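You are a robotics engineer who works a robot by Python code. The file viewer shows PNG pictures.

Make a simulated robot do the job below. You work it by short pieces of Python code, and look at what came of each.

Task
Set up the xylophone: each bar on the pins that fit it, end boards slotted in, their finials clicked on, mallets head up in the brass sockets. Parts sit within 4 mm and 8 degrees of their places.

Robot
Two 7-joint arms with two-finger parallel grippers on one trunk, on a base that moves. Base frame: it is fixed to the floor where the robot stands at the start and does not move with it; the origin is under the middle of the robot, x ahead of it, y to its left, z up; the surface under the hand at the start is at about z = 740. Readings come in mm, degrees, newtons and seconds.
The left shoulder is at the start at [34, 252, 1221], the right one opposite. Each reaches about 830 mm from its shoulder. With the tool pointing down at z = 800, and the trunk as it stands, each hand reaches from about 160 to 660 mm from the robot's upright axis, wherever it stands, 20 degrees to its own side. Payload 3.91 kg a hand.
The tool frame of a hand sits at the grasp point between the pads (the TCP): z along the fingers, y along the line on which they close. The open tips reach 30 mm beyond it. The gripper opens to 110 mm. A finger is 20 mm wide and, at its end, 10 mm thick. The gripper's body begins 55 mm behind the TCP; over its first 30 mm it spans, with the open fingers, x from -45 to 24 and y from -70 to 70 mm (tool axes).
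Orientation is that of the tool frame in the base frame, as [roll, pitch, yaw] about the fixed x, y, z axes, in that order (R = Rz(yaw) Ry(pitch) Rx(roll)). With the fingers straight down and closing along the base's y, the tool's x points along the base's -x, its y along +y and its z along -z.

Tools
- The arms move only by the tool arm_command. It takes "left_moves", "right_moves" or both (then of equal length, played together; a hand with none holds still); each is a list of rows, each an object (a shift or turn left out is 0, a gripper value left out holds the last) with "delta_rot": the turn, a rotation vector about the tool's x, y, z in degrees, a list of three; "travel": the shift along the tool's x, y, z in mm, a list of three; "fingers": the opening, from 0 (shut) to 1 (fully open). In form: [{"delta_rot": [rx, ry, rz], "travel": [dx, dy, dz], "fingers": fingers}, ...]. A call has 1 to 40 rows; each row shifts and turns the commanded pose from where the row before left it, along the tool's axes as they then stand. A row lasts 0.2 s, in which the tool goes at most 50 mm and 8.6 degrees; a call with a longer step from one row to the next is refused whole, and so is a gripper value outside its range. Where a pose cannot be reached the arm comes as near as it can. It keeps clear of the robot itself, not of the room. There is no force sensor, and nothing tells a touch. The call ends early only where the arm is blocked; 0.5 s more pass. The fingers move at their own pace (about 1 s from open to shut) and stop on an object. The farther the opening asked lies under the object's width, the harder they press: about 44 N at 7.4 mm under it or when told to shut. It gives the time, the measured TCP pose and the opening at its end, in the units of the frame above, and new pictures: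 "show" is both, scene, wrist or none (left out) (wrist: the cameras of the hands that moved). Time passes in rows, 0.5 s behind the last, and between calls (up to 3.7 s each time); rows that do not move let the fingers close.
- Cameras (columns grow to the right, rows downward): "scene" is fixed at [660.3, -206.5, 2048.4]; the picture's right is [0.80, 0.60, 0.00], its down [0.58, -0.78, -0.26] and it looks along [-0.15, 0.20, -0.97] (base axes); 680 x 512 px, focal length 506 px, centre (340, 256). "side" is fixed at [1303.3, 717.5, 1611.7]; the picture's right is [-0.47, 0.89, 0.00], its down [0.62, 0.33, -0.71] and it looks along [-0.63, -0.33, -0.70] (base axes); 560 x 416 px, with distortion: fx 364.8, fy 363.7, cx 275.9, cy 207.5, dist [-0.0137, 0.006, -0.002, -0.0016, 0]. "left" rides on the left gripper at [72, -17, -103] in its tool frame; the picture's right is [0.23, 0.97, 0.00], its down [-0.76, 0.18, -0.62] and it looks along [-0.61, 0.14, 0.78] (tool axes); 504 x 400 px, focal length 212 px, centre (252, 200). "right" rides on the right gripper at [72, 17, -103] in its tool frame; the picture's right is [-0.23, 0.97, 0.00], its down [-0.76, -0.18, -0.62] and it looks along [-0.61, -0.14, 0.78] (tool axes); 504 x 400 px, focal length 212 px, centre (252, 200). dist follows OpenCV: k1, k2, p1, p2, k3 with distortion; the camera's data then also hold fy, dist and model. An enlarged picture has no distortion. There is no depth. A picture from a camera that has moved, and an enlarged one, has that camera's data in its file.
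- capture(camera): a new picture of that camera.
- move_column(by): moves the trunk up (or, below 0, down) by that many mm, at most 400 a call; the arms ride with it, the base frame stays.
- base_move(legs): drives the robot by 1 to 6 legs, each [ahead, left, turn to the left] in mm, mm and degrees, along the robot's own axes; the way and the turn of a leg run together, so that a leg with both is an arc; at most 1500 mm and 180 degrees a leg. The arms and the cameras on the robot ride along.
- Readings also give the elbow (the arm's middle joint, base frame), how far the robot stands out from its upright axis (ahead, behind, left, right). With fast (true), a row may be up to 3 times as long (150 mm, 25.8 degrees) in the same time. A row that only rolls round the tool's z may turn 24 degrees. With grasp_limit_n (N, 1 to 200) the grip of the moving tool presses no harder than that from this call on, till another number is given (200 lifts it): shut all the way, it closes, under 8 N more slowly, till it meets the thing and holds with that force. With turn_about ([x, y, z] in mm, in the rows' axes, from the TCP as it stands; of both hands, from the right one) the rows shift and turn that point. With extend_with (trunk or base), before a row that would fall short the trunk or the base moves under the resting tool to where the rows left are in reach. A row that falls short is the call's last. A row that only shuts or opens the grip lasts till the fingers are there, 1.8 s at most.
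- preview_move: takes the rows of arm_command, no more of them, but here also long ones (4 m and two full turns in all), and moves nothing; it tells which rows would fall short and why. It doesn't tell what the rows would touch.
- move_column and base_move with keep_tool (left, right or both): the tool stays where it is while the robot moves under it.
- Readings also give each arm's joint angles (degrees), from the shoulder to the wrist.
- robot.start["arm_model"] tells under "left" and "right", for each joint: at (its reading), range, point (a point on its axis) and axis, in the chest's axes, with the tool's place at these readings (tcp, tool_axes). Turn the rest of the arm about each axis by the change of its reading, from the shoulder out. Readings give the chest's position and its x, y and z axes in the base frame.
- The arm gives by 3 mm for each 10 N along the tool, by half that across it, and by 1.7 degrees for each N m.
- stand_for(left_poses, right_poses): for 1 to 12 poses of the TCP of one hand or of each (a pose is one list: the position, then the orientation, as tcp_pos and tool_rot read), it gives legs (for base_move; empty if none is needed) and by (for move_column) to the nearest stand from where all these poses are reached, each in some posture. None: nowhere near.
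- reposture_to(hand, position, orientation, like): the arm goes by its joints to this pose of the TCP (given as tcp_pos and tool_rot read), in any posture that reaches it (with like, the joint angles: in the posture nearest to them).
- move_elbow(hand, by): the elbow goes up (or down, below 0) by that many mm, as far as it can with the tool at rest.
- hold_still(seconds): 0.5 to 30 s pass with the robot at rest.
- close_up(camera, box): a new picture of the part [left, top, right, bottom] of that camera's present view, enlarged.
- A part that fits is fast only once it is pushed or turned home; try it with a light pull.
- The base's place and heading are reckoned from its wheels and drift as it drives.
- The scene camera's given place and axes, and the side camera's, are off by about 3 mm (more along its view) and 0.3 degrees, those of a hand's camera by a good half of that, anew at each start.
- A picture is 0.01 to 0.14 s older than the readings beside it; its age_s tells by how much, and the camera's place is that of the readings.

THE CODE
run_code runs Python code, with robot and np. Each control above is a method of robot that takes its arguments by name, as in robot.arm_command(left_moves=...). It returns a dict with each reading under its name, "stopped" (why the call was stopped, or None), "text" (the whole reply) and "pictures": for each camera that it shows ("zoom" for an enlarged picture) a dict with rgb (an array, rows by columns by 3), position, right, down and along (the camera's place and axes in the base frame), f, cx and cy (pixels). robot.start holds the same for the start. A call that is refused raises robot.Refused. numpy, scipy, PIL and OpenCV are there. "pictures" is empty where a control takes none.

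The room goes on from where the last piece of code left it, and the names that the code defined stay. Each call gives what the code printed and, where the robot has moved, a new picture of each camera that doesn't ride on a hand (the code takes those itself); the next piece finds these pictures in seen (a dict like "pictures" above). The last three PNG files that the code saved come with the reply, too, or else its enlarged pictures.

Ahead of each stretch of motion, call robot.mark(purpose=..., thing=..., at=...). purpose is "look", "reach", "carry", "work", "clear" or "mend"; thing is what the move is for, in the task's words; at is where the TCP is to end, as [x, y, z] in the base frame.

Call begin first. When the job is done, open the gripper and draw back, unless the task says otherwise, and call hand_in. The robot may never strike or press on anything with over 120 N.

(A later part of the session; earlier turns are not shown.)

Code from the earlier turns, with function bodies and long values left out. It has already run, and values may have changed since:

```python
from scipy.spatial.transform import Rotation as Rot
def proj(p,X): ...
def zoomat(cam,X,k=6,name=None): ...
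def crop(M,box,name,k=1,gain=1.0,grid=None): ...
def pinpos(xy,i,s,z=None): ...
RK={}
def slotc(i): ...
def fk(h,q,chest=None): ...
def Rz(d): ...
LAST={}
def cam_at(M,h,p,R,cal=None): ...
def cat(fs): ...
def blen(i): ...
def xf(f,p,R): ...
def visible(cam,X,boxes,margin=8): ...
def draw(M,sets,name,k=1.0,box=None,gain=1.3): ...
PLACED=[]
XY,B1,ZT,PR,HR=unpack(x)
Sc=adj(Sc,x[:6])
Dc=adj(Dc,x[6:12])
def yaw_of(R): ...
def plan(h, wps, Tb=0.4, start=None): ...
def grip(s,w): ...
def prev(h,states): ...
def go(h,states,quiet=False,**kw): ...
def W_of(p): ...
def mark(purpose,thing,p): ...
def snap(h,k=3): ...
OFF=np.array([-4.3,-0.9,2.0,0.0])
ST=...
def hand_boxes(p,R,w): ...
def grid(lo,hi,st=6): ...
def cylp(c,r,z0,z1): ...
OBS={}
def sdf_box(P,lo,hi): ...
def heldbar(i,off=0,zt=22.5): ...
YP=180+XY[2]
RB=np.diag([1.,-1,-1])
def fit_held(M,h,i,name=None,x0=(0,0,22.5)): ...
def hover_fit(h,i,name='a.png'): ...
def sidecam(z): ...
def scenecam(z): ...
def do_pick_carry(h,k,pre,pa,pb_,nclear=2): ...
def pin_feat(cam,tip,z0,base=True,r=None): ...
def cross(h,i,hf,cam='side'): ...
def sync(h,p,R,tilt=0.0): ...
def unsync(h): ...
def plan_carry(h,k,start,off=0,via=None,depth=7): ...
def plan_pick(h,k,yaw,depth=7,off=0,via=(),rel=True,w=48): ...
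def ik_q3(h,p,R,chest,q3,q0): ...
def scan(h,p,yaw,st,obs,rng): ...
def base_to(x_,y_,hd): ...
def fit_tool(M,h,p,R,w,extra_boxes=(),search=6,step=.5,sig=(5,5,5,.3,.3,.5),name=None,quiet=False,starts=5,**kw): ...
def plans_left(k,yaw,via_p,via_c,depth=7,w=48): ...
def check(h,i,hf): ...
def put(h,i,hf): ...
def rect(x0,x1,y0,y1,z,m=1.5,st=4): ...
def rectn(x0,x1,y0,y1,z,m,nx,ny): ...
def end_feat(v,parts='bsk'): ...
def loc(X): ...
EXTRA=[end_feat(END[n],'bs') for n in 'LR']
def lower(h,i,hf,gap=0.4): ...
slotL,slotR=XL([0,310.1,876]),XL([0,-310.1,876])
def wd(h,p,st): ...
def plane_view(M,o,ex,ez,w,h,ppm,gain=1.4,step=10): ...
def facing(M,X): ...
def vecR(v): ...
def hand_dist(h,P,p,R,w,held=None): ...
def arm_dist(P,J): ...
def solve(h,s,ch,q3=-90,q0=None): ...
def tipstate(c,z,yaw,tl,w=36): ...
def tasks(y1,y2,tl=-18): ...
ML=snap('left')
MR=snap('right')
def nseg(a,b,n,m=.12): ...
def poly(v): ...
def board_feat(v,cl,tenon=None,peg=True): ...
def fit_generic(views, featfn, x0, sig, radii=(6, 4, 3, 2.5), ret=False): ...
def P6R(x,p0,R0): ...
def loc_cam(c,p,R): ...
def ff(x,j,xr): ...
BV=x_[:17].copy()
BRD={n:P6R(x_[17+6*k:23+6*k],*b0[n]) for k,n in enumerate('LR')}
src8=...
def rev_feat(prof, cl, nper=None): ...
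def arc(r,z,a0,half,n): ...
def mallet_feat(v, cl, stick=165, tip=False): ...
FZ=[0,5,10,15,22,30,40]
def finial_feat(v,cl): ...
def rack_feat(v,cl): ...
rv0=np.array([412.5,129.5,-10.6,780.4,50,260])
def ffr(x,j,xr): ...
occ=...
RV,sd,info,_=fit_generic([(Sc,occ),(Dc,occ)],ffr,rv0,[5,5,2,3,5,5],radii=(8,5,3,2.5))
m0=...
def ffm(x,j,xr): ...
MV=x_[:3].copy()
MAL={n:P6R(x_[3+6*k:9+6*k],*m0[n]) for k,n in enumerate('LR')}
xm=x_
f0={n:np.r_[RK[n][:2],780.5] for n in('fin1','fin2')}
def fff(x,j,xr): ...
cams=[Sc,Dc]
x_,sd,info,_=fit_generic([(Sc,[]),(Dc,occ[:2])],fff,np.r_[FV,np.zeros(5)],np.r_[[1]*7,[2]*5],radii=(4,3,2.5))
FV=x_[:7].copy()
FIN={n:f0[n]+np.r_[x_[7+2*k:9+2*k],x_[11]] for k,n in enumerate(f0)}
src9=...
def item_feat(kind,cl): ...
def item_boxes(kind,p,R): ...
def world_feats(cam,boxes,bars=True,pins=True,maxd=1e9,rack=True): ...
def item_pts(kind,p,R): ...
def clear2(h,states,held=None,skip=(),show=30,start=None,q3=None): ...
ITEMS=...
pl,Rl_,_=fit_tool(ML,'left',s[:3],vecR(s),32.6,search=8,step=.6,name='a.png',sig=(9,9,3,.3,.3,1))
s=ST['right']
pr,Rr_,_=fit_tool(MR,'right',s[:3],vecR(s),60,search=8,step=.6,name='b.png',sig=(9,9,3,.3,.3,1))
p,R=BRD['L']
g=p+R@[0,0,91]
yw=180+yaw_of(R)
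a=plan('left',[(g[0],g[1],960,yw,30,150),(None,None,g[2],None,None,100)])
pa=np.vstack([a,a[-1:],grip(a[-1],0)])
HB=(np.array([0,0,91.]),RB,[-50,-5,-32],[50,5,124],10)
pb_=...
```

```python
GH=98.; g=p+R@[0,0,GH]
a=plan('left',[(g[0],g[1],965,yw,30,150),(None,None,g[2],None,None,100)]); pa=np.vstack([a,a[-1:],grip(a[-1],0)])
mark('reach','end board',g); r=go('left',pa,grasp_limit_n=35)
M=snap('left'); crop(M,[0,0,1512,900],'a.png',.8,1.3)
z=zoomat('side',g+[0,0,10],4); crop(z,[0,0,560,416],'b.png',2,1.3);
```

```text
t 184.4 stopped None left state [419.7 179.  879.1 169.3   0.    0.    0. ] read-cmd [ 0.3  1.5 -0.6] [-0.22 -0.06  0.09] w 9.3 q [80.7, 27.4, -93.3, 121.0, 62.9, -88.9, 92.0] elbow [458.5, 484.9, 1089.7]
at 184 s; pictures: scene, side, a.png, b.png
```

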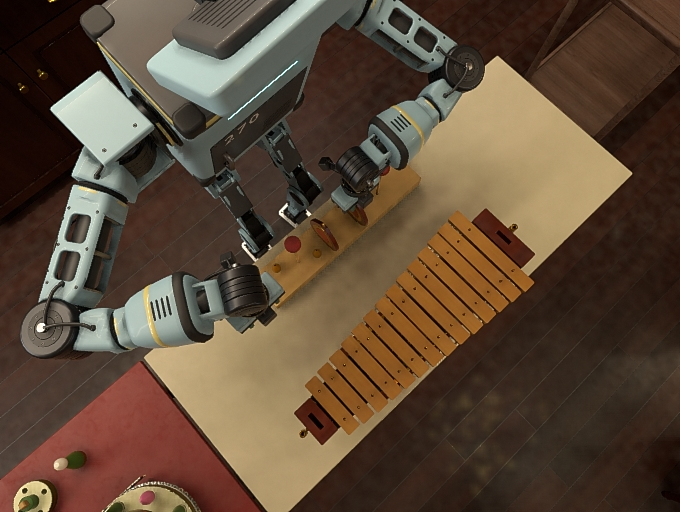

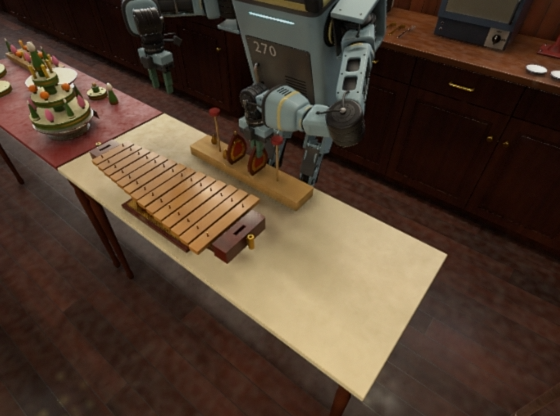

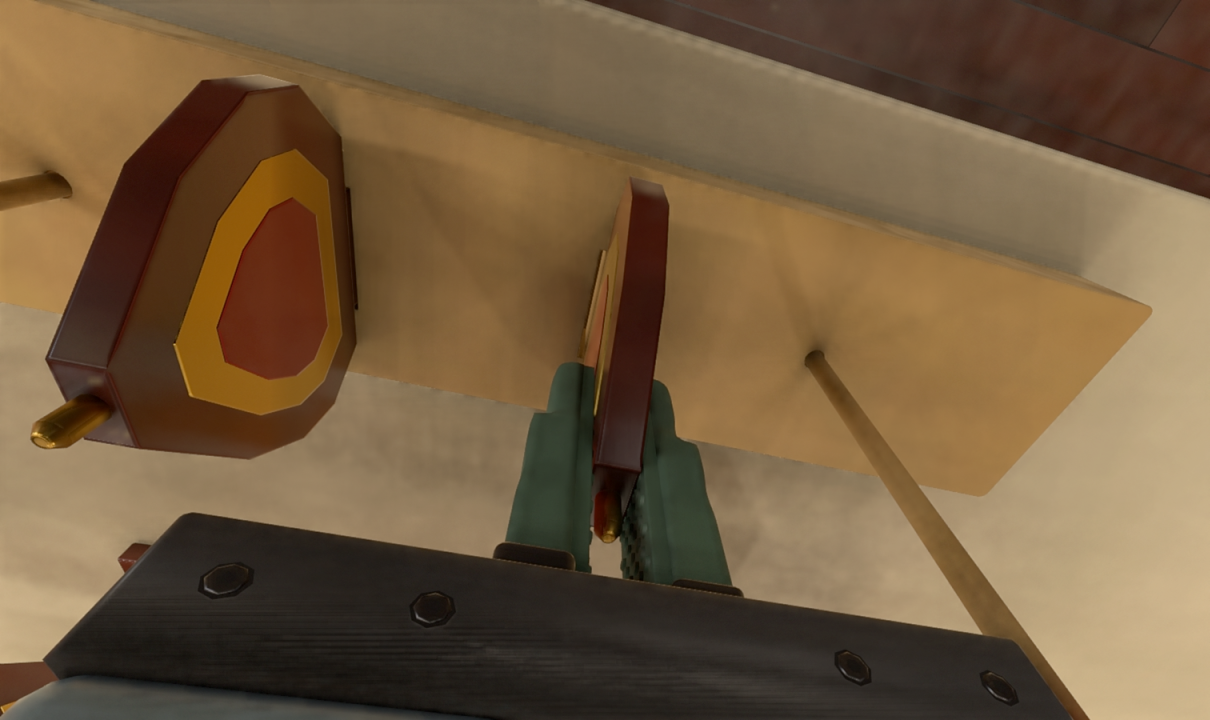

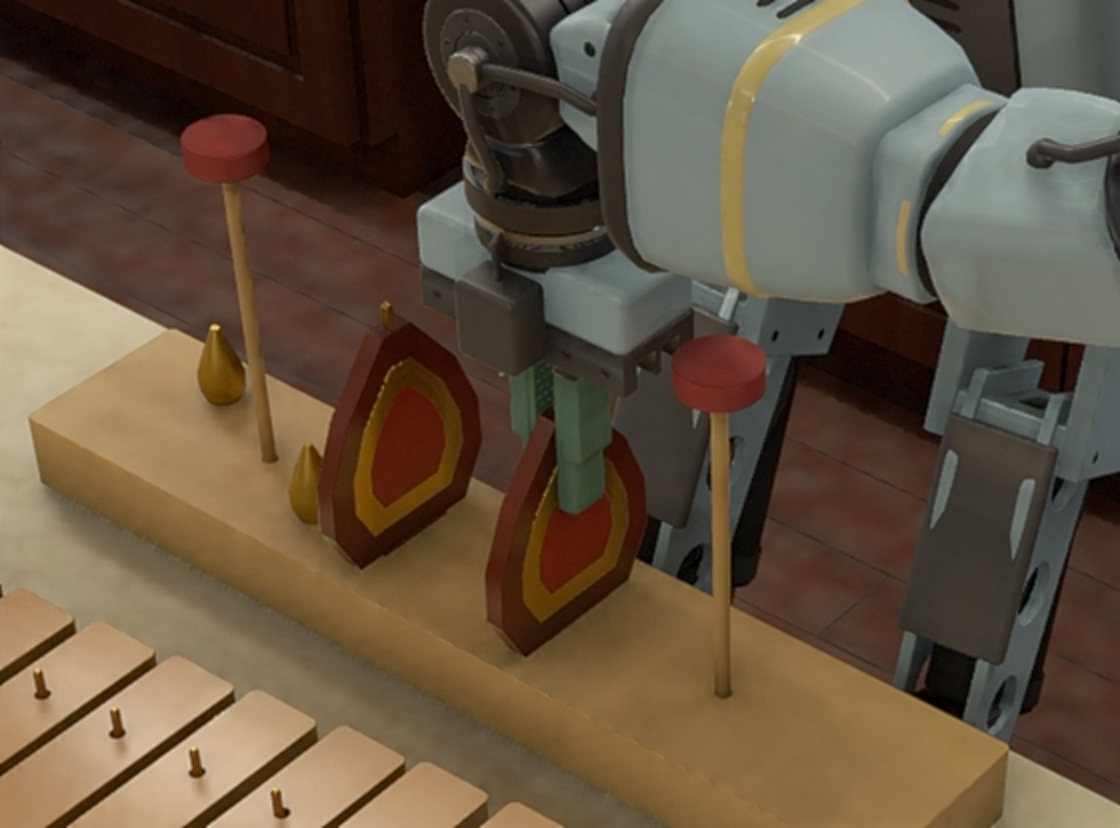

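```python
del ITEMS['bL']
HB=(np.array([0,0,GH]),RB,[-50,-5,-34],[50,5,124],10)
pb_=plan('left',[(None,None,g[2]+50,None,None,70),(g[0]+115,g[1]+5,1040,YP),(slotL[0],slotL[1],1042,YP),(None,None,1016,None,None,65)])
clear2('left',pb_,HB,skip=['rack'],show=45)
mark('carry','end board',slotL+[0,0,GH]); r=go('left',pb_)
M=snap('left'); crop(M,[0,0,1512,900],'a.png',.8,1.3)
zs=zoomat('side',slotL+[0,0,60],6); crop(zs,[0,0,560,416],'b.png',2.4,1.4);
zc=zoomat('scene',slotL+[0,0,50],6); crop(zc,[0,0,680,512],'c.png',1.8,1.4);
```

```text
clear(18 rows, joint margin 21@4): body/held 8@18; mL/body 13@0; pins/held 16@11.5; bars/held 28@9.5; mL/ring 37@0; mL/fing 43@5.5
t 188.5 stopped None left state [ 765.9  324.  1016.   170.1    0.     0.     0. ] read-cmd [-0.7  0.1  1.2] [ 0.16 -0.23  0.2 ] w 9.3 q [100.2, 25.4, -79.4, 51.9, 80.5, -92.9, 24.2] elbow [491.6, 470.5, 1195.9]
at 188 s; pictures: scene, side, a.png, b.png, c.png
```

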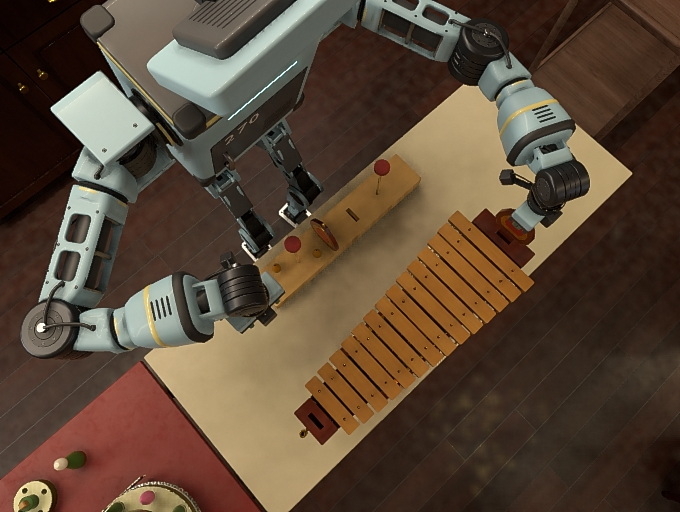

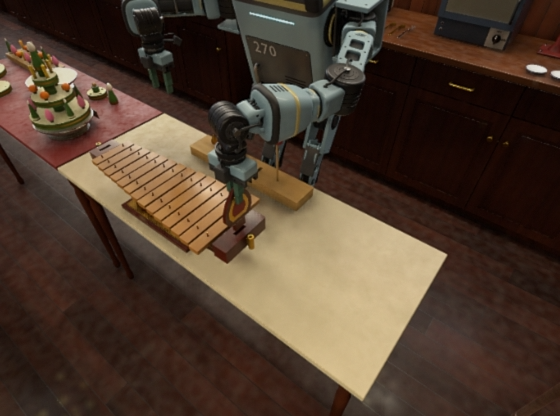

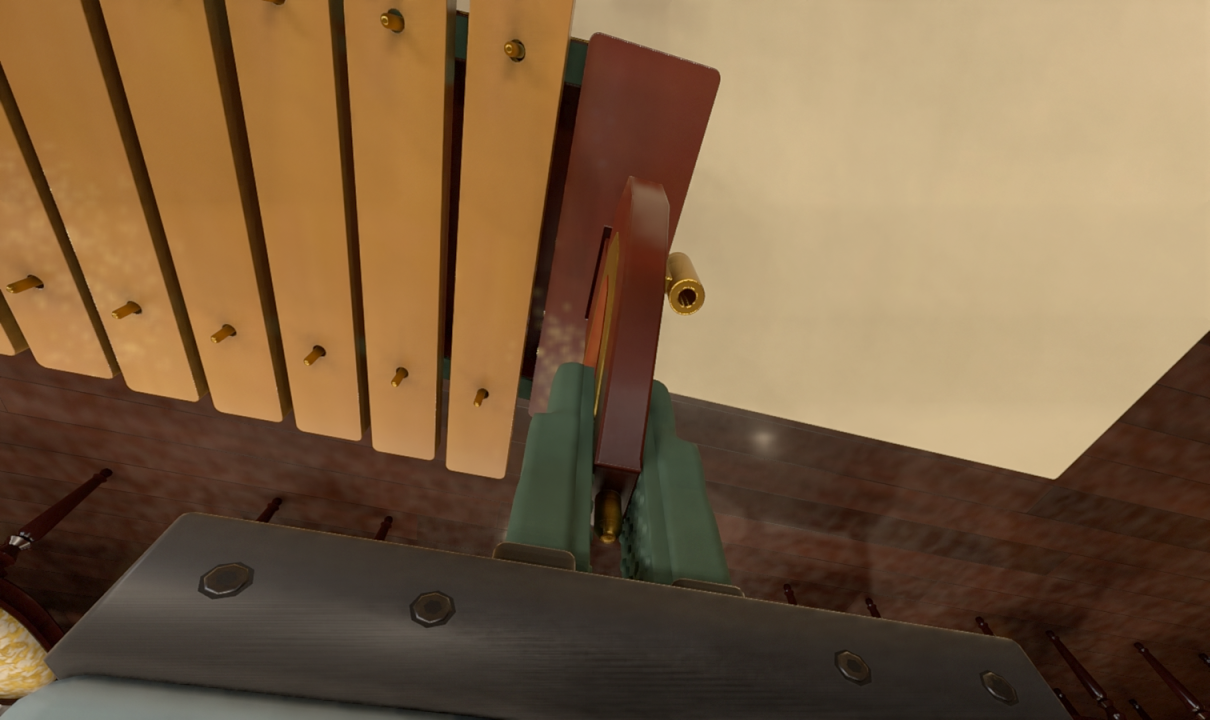

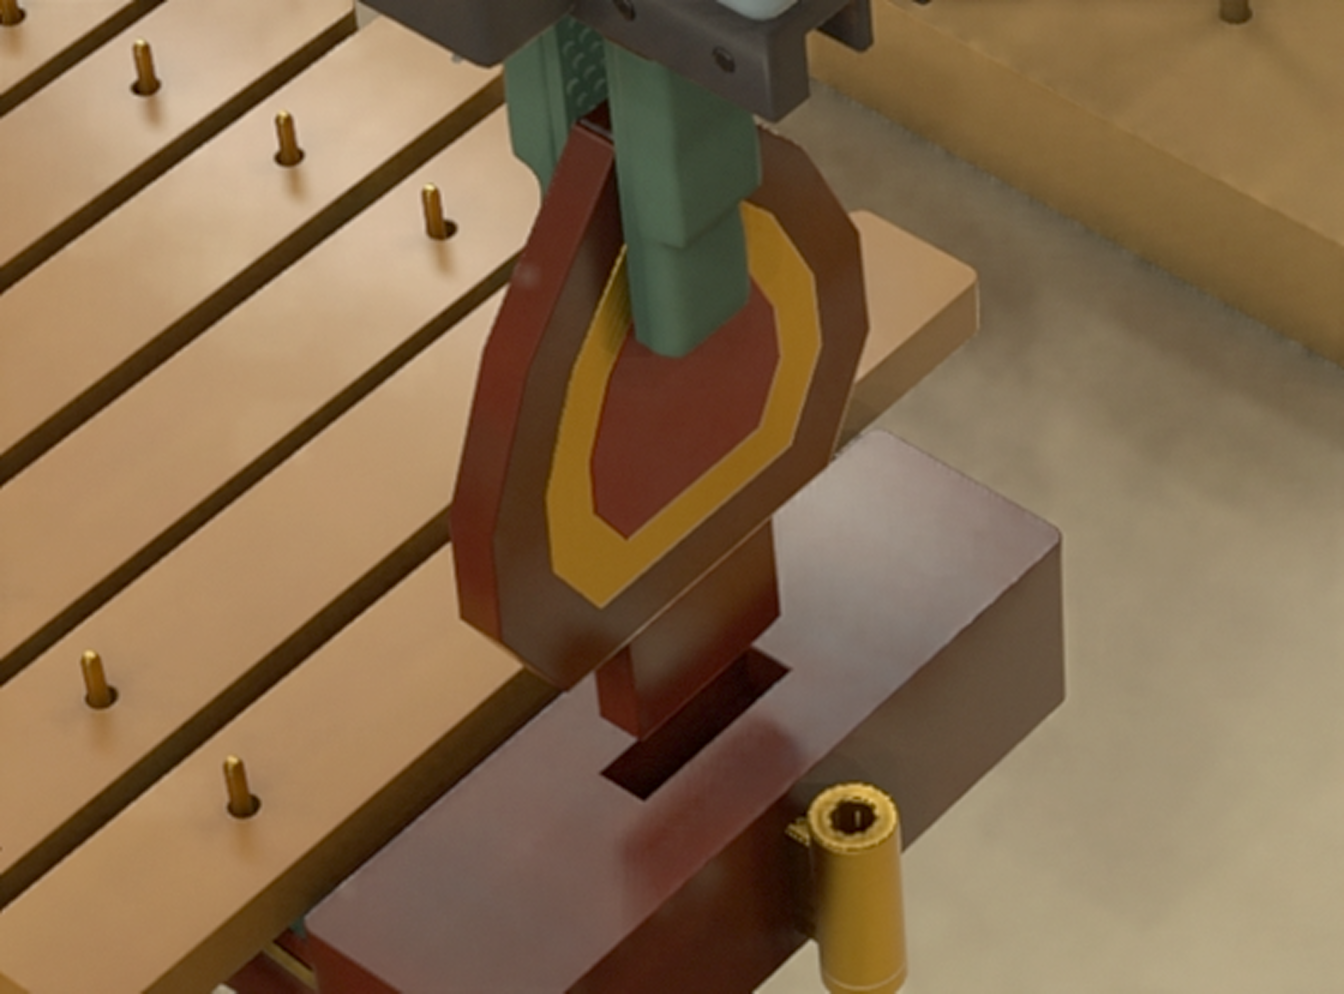

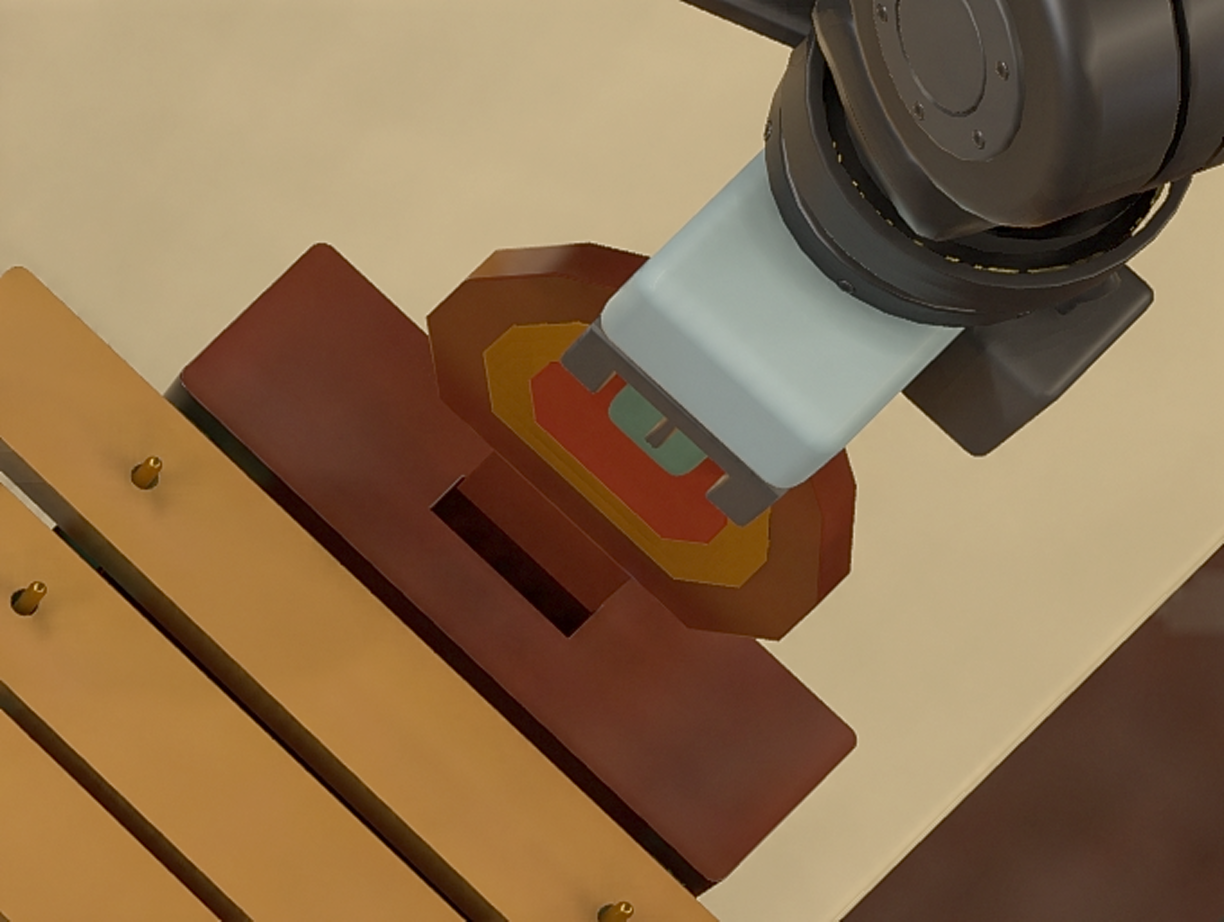

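```python
def tenon_feat(tn,cl):
    w,L,t=tn; sg=np.sign(cl[1]); sx=np.sign(cl[0]); graz=abs(cl[1])/np.linalg.norm(cl); fs=[]
    if graz>.15: fs+=[nseg([-w,sg*t,-L],[w,sg*t,-L],12),nseg([-sx*w,sg*t,-L],[-sx*w,sg*t,-2],7)]
    if abs(cl[0])/np.linalg.norm(cl)>.3: fs+=[nseg([sx*w,-sg*t,-L],[sx*w,-sg*t,-L*.5],5),nseg([sx*w,-t,-L],[sx*w,t,-L],4)]
    elif graz>.15: fs+=[nseg([sx*w,sg*t,-L],[sx*w,sg*t,-L*.4],5)]
    return cat(fs)
TN=np.array([20,26,5.])
def fit_board(p0,R0,h=None,M=None,free_tn=False,tenon=True,name=True,sig=(3,3,3,1,1,1),wgt=True):
    global TN
    zs=zoomat('side',p0+[0,0,40],6); zc=zoomat('scene',p0+[0,0,40],6); cs_=[sidecam(zs),scenecam(zc)]; bx=[]
    if h is not None:
        s=ST[h]; tp,tR=s[:3],vecR(s); w=max(10,s[6])
        bx=hand_boxes(tp,tR,w)[1:]+[(tp,tR,[-24,-58,-95],[24,58,-53]),(tp,tR,[-48,-24,-95],[0,24,-53]),(tp,tR,[-60,-60,-250],[60,60,-95]),(tp,tR,[40,-40,-140],[100,40,-90])]
        if M is not None:
            pt,Rt,_=fit_tool(M,h,tp,tR,w,extra_boxes=[(tR.T@(p0-tp),tR.T@R0,[-53,-8,-30],[53,8,126])],search=3,starts=2,maxd=420); cs_.append(cam_at(M,h,pt,Rt))
    blk=[(np.r_[XY[:2],0],Rz(XY[2]),[-82,-335,800],[82,335,875.7])]
    views=[(c,bx+blk) for c in cs_[:2]]+([(cs_[2],hand_boxes(pt,Rt,w))] if len(cs_)>2 else [])
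    def ff(x,j,xr):
        cl=loc_cam(cs_[j],p0,R0); fs=[board_feat(BV,cl)]+([tenon_feat(TN+x[6:9],cl)] if tenon and j<2 else [])
        return cs_[j],xf(cat(fs),*P6R(x,p0,R0))
    x,sd,info,oks=fit_generic(views,ff,np.zeros(9),np.r_[sig,[3,5,1] if free_tn else [.01]*3],radii=(9,6,4,3,2.5))
    if free_tn: TN=TN+x[6:9]; x[6:9]=0; print('tenon',TN)
    p,R=P6R(x,p0,R0)
    if name:
        for j,nm in enumerate(('b.png','c.png','a.png')[:len(cs_)]): draw(cs_[j],[(proj(cs_[j],ff(x,j,x)[1][0][oks[j]]),(0,255,255))],nm,1.8 if j<2 else .7)
    print('board d',x[:6].round(2),'sd',sd[:6].round(2),info)
    return p,R,((pt,Rt) if len(cs_)>2 else None)
def slot_err(p,R,slot):
    e=Rz(-XY[2])@(p+R@[0,0,-TN[1]]-slot); a=Rot.from_matrix(Rz(-XY[2])@R).as_rotvec()*57.3
    print('tenon end minus slot mouth (along, across, up)',e.round(2),'tilts',a.round(2)); return e,a
s=ST['left']; pB,RBd,tool=fit_board(s[:3]+vecR(s)@[0,0,GH],Rz(XY[2]),'left',M,free_tn=True); e,a=slot_err(pB,RBd,slotL)
print('in hand',tool[1].T@(pB-tool[0]),Rot.from_matrix(tool[1].T@RBd@Rz(180)@RB).as_rotvec()*57.3)
```

```text
tool fit d [-2.42 -0.1   3.17  0.17 -1.35  0.13] n 154 of 154 med 0.27 in1px 0.81 sd [0.77 0.32 0.42 0.13 0.32 0.02] scores [11.4, 11.4, 11.4]
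tenon [19.89 28.11  4.85]
board d [-0.18  0.28  0.85  0.21 -0.18  0.07] sd [0.04 0.03 0.05 0.02 0.06 0.04] [n190 med0.40 in0.84] [n140 med0.29 in0.96] [n49 med0.85 in0.67]
tenon end minus slot mouth (along, across, up) [-0.16  0.36 14.75] tilts [ 0.24 -0.14  0.07]
in hand [  0.13   0.06 100.34] [0.15 1.15 0.06]
at 188 s; pictures: b.png, c.png, a.png
```

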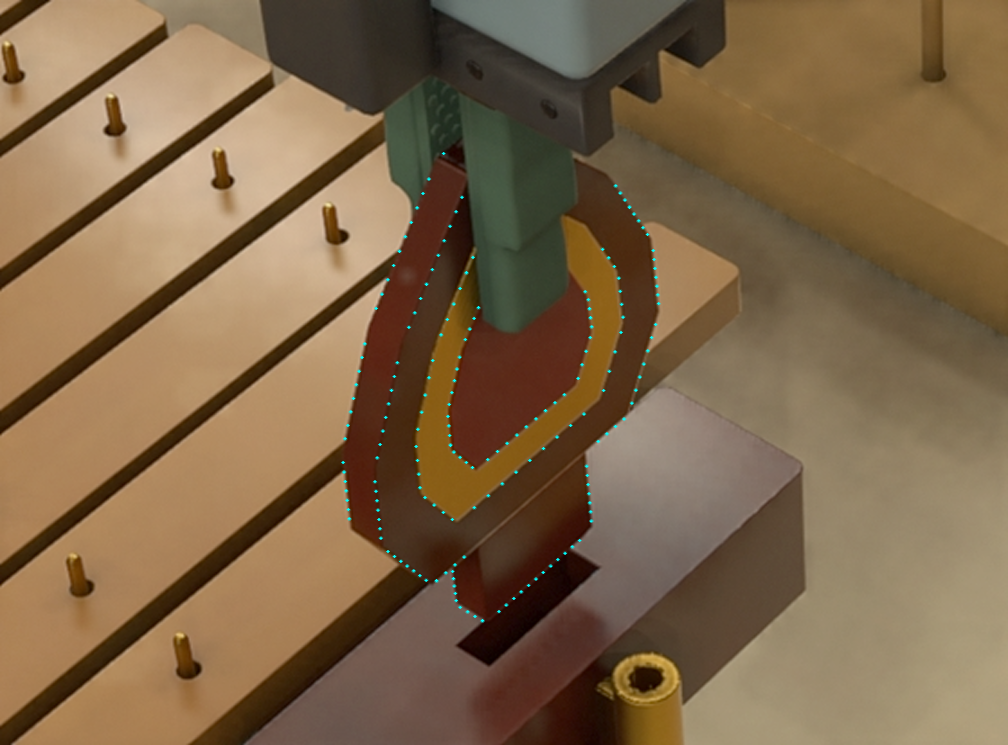

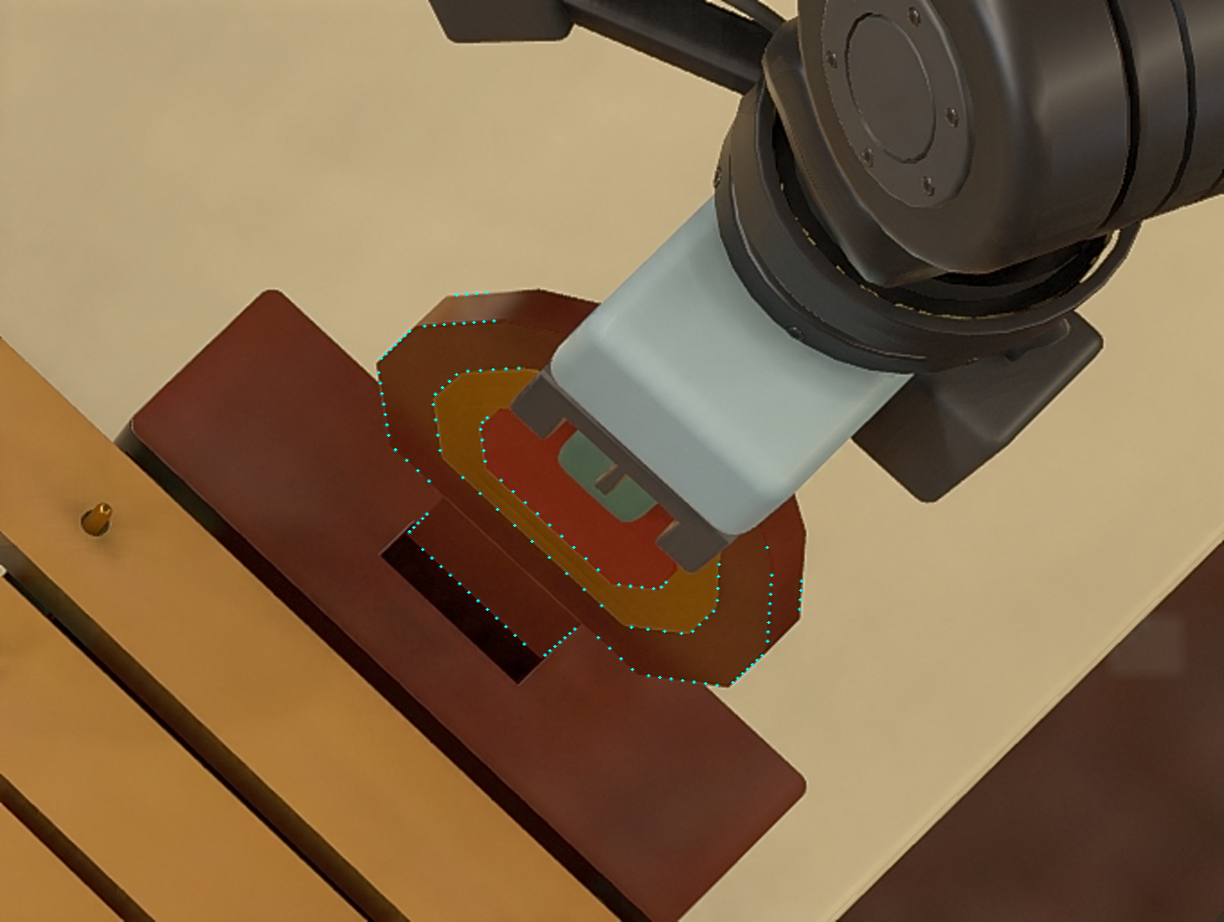

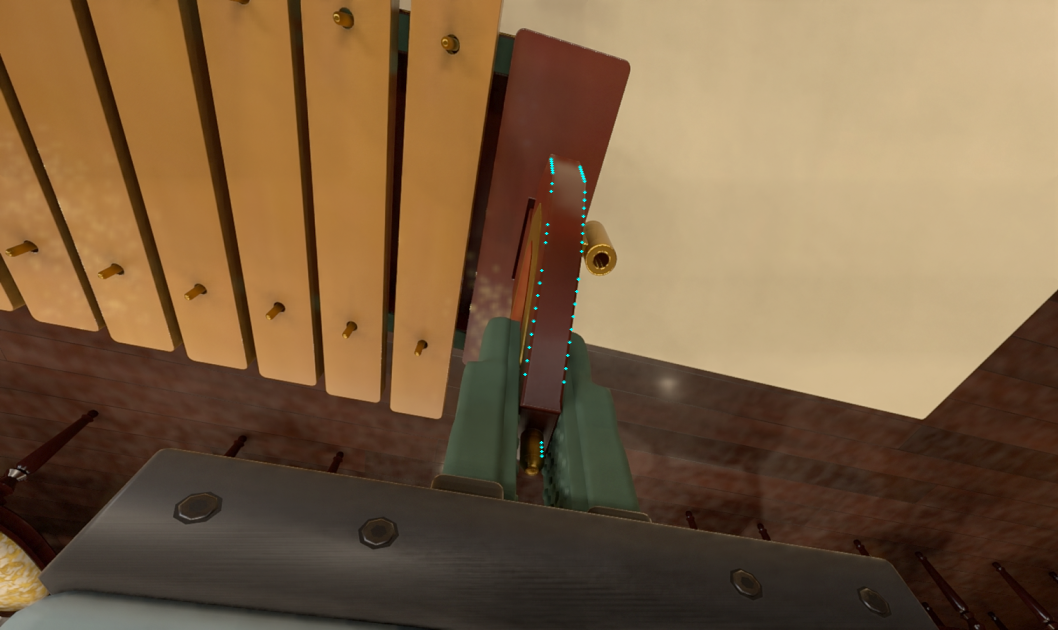

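```python
TN=np.array([19.9,28.1,4.9])
s=ST['left']; pB,RBd,_=fit_board(pB,RBd,'left',None,name=False); e,a=slot_err(pB,RBd,slotL)
def step_in(h,p,e,dz,k=.7,speed=35):
    s=ST[h].copy(); c=-k*(Rz(XY[2])@np.r_[e[:2],0]); a=s.copy(); a[:2]+=c[:2]; a[2]-=min(4,max(e[2]-3,0))
    st=np.vstack([a,plan(h,[(None,None,s[2]-dz,None,None,speed)],Tb=.2,start=a)]) if e[2]>3 else plan(h,[(a[0],a[1],s[2]-dz,None,None,speed)],Tb=.2)
    go(h,st); return p+(ST[h][:3]-s[:3])
mark('carry','end board',slotL+[0,0,GH])
pB=step_in('left',pB,e,e[2]+3.5)
pB,RBd,_=fit_board(pB,RBd,'left',None); e,a=slot_err(pB,RBd,slotL)
```

```text
board d [ 0.03 -0.03  0.04  0.13 -0.01  0.19] sd [0.04 0.03 0.04 0.04 0.06 0.04] [n190 med0.32 in0.88] [n143 med0.20 in0.91]
tenon end minus slot mouth (along, across, up) [-0.14  0.4  14.8 ] tilts [ 0.37 -0.13  0.27]
t 189.8 stopped None left state [766.  323.7 997.7 170.1   0.    0.    0. ] read-cmd [-2.7  0.6  1. ] [ 0.16 -0.23  0.2 ] w 9.3 q [98.5, 25.1, -79.4, 51.3, 79.7, -91.3, 23.9] elbow [491.6, 473.2, 1185.0]
board d [ 0.3   0.6  -0.29 -0.02  0.04 -0.01] sd [0.05 0.03 0.05 0.04 0.07 0.05] [n186 med0.31 in0.87] [n135 med0.21 in0.90]
tenon end minus slot mouth (along, across, up) [ 0.14  0.76 -3.79] tilts [ 0.35 -0.09  0.26]
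at 190 s; pictures: scene, side, b.png, c.png
```

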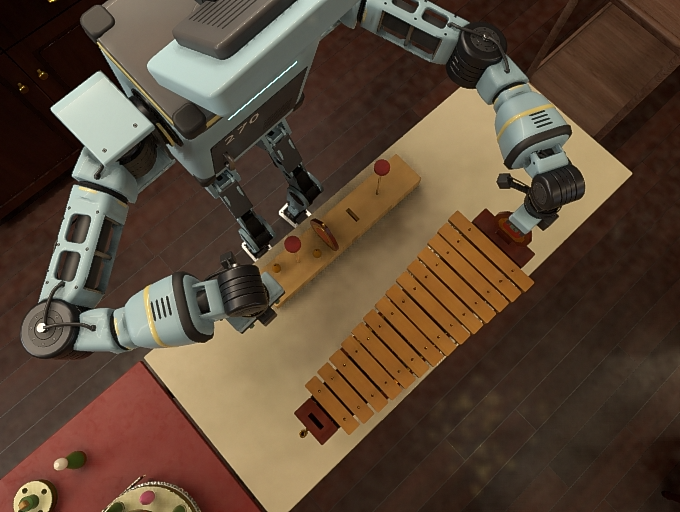

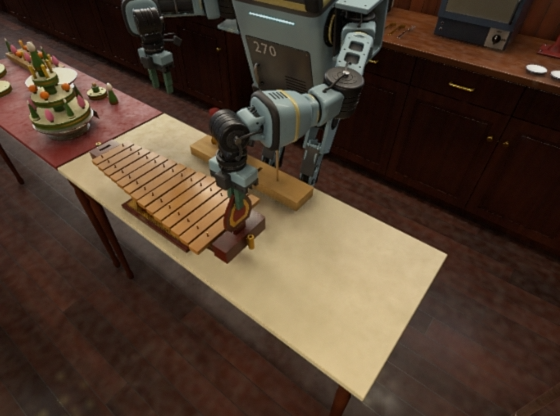

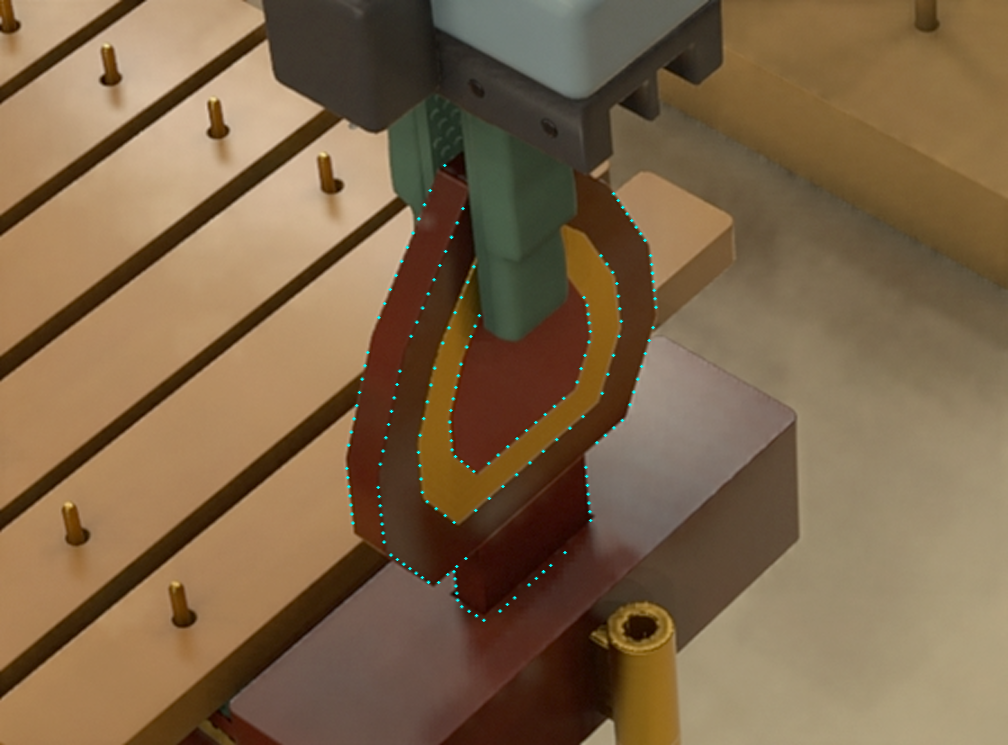

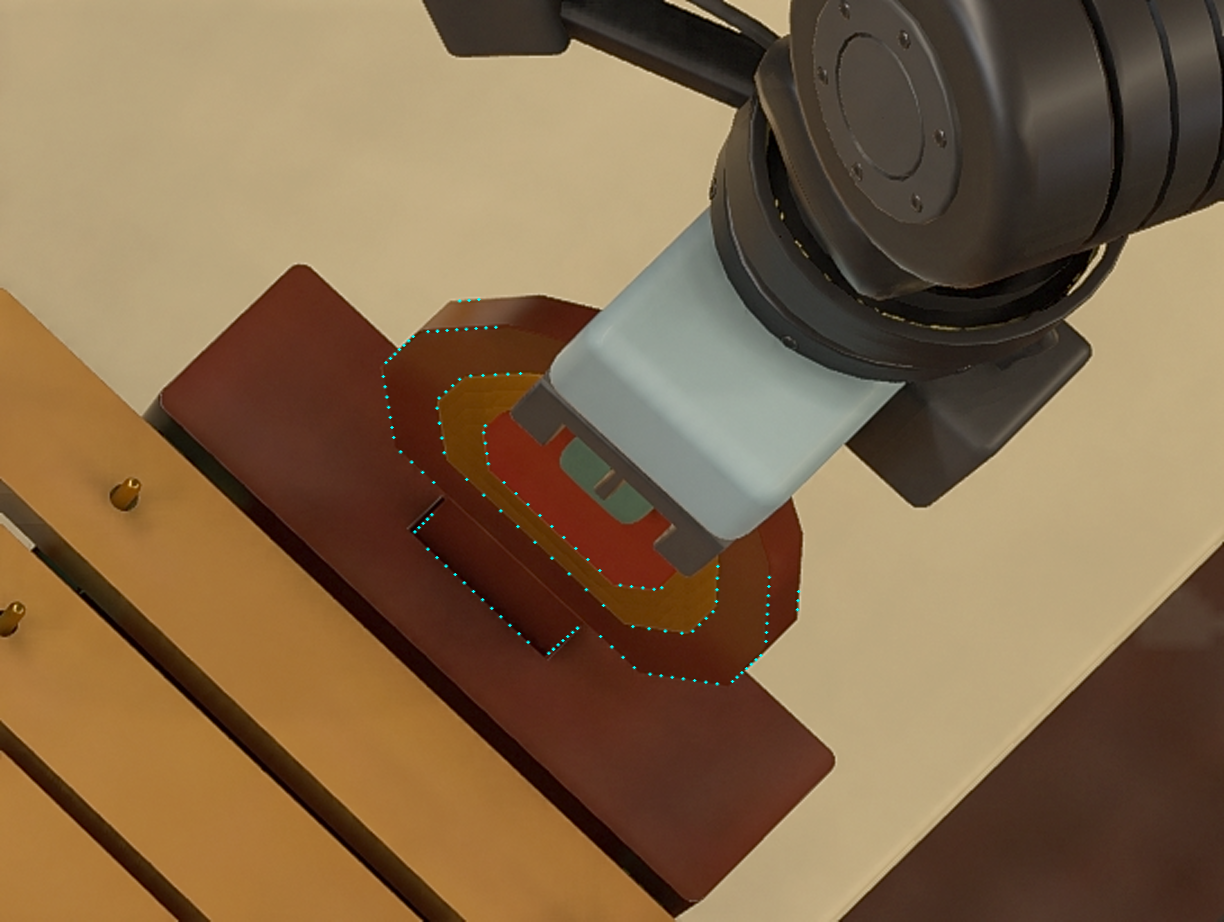

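```python
pB=step_in('left',pB,e,TN[1]+e[2]+2.5,speed=40); pB[2]=876.3
pB,RBd,_=fit_board(pB,RBd,'left',None,tenon=False); e,a=slot_err(pB,RBd,slotL); print('shoulder z',pB[2])
```

```text
t 191.1 stopped None left state [765.8 323.2 970.9 170.1   0.    0.    0. ] read-cmd [-0.9  0.3  3.3] [ 0.16 -0.23  0.2 ] w 9.3 q [96.3, 24.2, -79.4, 49.5, 78.7, -89.1, 23.0] elbow [489.1, 465.7, 1170.2]
board d [ 0.75 -0.51 -0.19 -0.04 -0.13  0.01] sd [0.1  0.04 0.05 0.05 0.15 0.05] [n159 med0.29 in0.89] [n105 med0.39 in0.77]
tenon end minus slot mouth (along, across, up) [  0.94  -0.16 -27.99] tilts [ 0.33 -0.23  0.27]
shoulder z 876.1050773007637
at 191 s; pictures: scene, side, b.png, c.png
```

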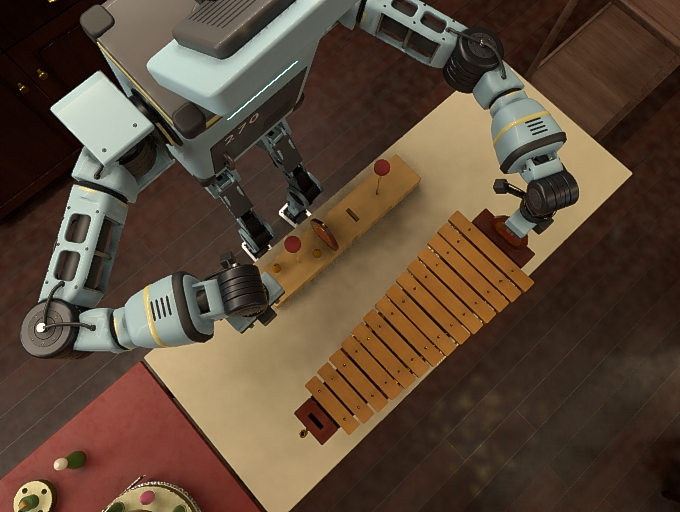

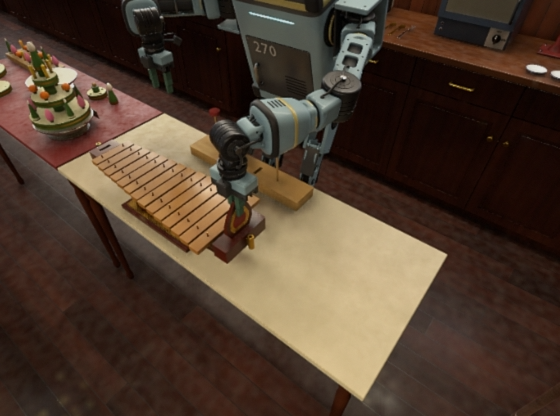

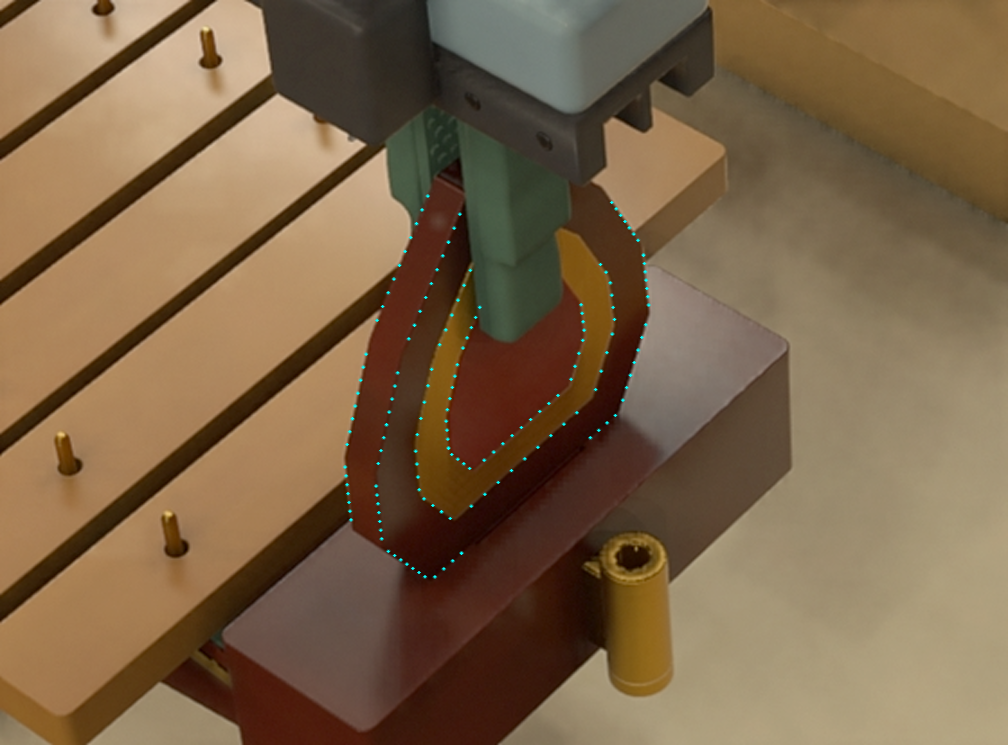

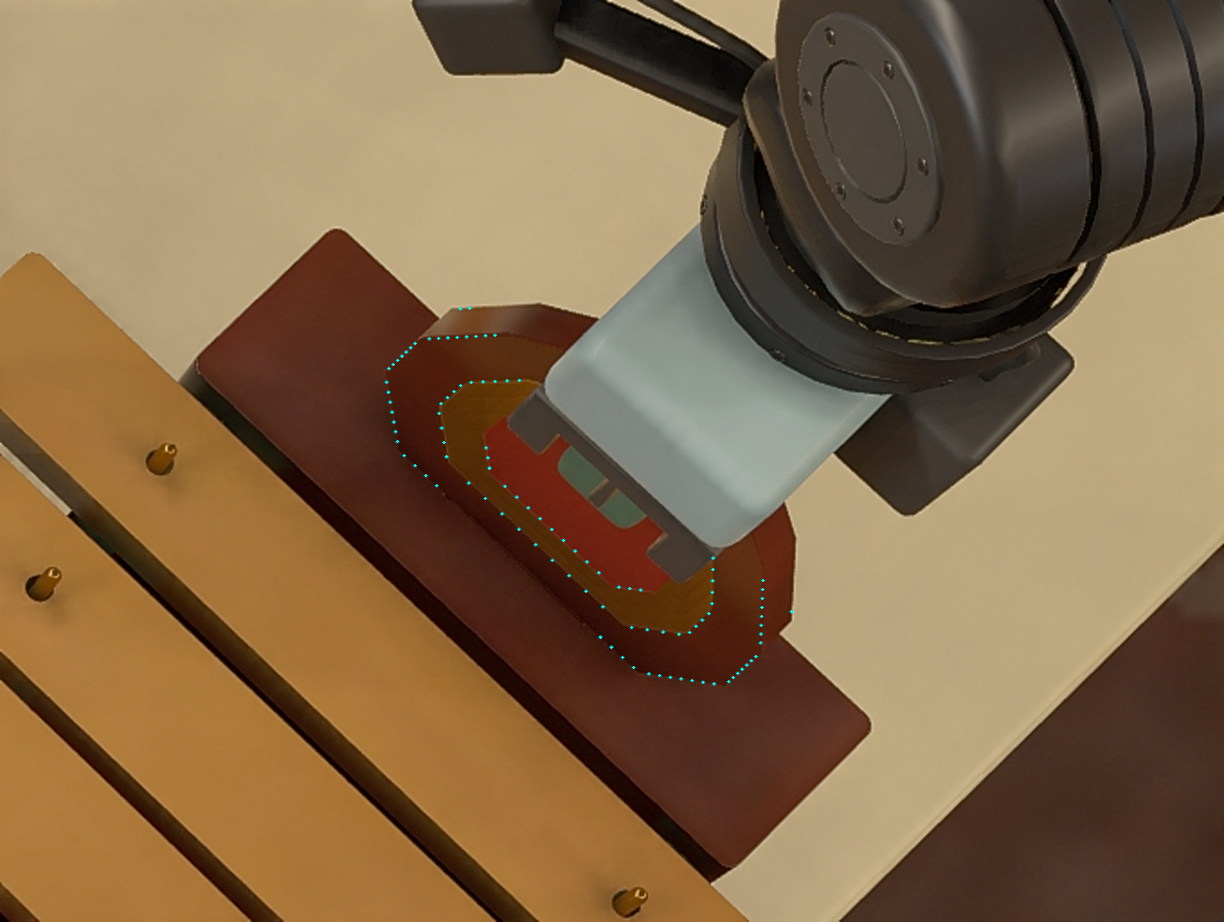

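```python
ITEMS['bL']=('b',pB,RBd)
pre=grip(ST['left'],32); pk=plan('left',[(None,None,1055,None,None,130)],start=pre[-1])
mark('clear','end board',pk[-1]); go('left',np.vstack([pre,pk]))
pB,RBd,_=fit_board(pB,RBd,'left',None,tenon=False,name=False); slot_err(pB,RBd,slotL); ITEMS['bL']=('b',pB,RBd)
p,R=BRD['R']; g=p+R@[0,0,GH]; yw=180+yaw_of(R)
pa0=plan('right',[(g[0]+3,g[1]-25,1010,yw,30),(g[0],g[1],985,yw,30,150)])
a=plan('right',[(None,None,g[2],None,None,100)],start=pa0[-1]); pa=np.vstack([a,a[-1:],grip(a[-1],0)])
clear2('right',np.vstack([pa0,pa]),skip=['bR'],show=50)
pb_=plan('right',[(None,None,g[2]+45,None,None,70),(g[0]+110,g[1]-25,1035,YP),(slotR[0],slotR[1],1035,YP),(None,None,876+GH+28+8,None,None,65)],start=pa[-1])
clear2('right',pb_,(np.array([0,0,GH]),RB,[-50,-5,-28],[50,5,124],10),skip=['bR','rack'],start=pa[-1],show=45)
r=prev('right',np.vstack([pa0,pa,pb_[::2],pb_[-1:]]))
```

```text
t 193.1 stopped None left state [ 765.8  323.2 1055.   170.1    0.     0.    32. ] read-cmd [-2.4  2.   2. ] [ 0.18 -0.13  0.1 ] w 32.3 q [103.6, 25.4, -78.5, 51.9, 81.5, -96.7, 24.3] elbow [493.0, 472.3, 1213.4]
board d [-0.01 -0.04  0.17 -0.23  0.07  0.  ] sd [0.06 0.04 0.04 0.03 0.07 0.04] [n218 med0.36 in0.89] [n208 med0.34 in0.87]
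tenon end minus slot mouth (along, across, up) [  0.92  -0.32 -27.82] tilts [ 0.09 -0.2   0.27]
clear(19 rows, joint margin 9@12): mR/body 17@16; mR/arm 21@17; mR/fing 27@6.5; f2/fing 31@17; mR/ring 41@17
clear(19 rows, joint margin 10@4): body/held 8@19; pins/held 16@12.5; mR/body 17@0; mR/arm 21@0; f2/held 25@4; bars/held 27@15.5; f2/fing 36@0; mR/ring 41@0
preview 30 every row is in reach
at 193 s; pictures: scene, side, 1034_zoom.png, 1036_zoom.png
```

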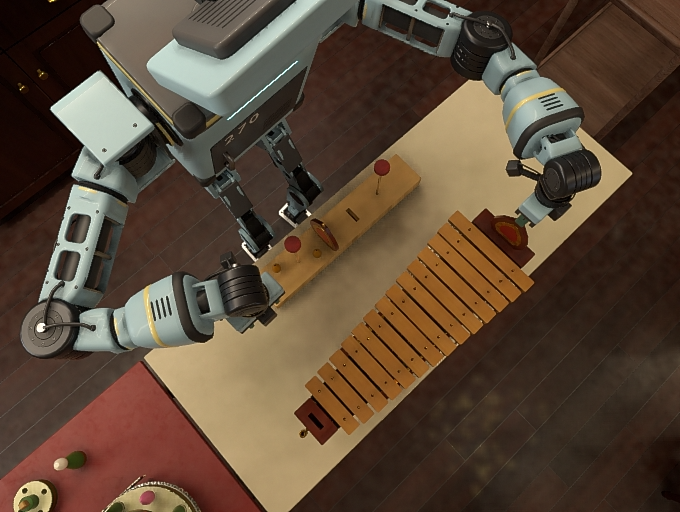

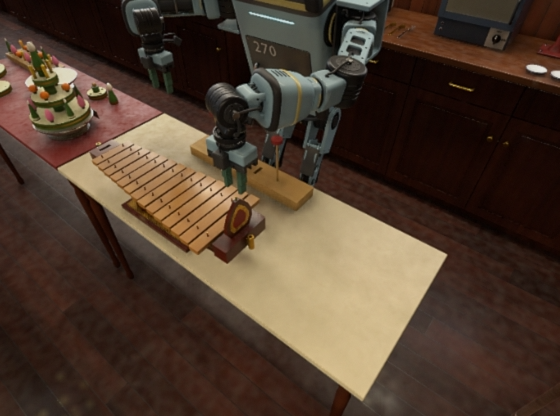

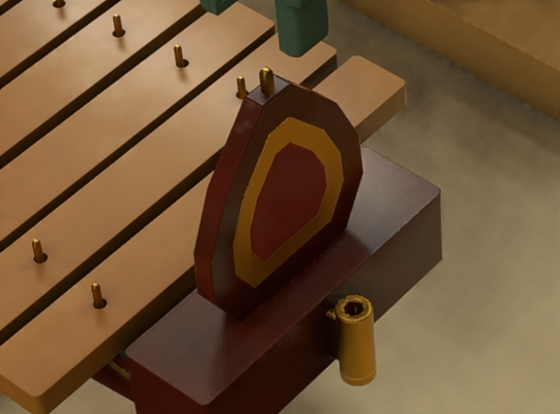

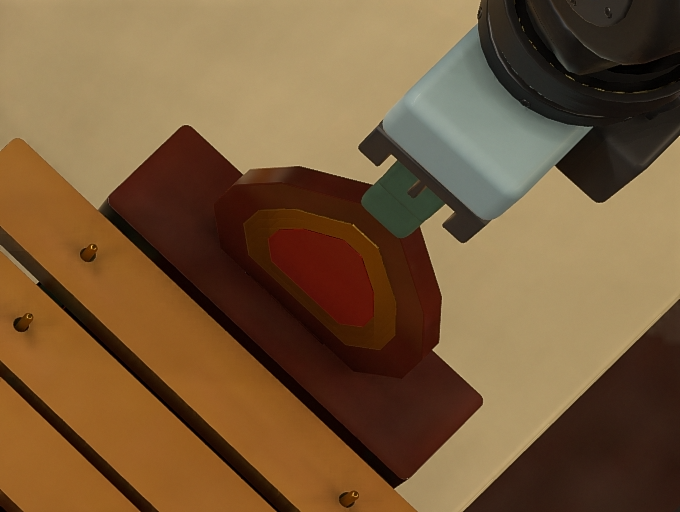

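```python
mark('reach','end board',g); r=go('right',pa0)
M=snap('right'); s=ST['right']; p1,R1_,_=fit_tool(M,'right',s[:3],vecR(s),30,search=4,name='a.png',starts=2)
sync('right',p1,R1_)
a=plan('right',[(g[0],g[1],g[2]+55,yw,None,110),(None,None,g[2],None,None,100)]); pa=np.vstack([a,a[-1:],grip(a[-1],0)])
clear2('right',pa,skip=['bR'],show=50);
```

```text
t 195.4 stopped None right state [401.2  80.8 985.  169.2   0.    0.   30. ] read-cmd [-2.   0.1 -0.5] [-0.15 -0.28  0.02] w 30.4 q [92.9, 19.8, -87.0, 123.4, -101.5, 95.7, -74.6] elbow [400.9, -228.3, 1148.0]
tool fit d [ 0.25 -0.69 -0.21 -0.31 -0.1   0.01] n 386 of 388 med 0.37 in1px 0.94 sd [0.08 0.1  0.14 0.04 0.03 0.01] scores [10.5, 10.5, 10.5]
clear(10 rows, joint margin 19@4): mR/body 17@7; f2/fing 31@8; mR/arm 38@8; mR/ring 41@8; mR/fing 41@3
at 195 s; pictures: scene, side, a.png
```

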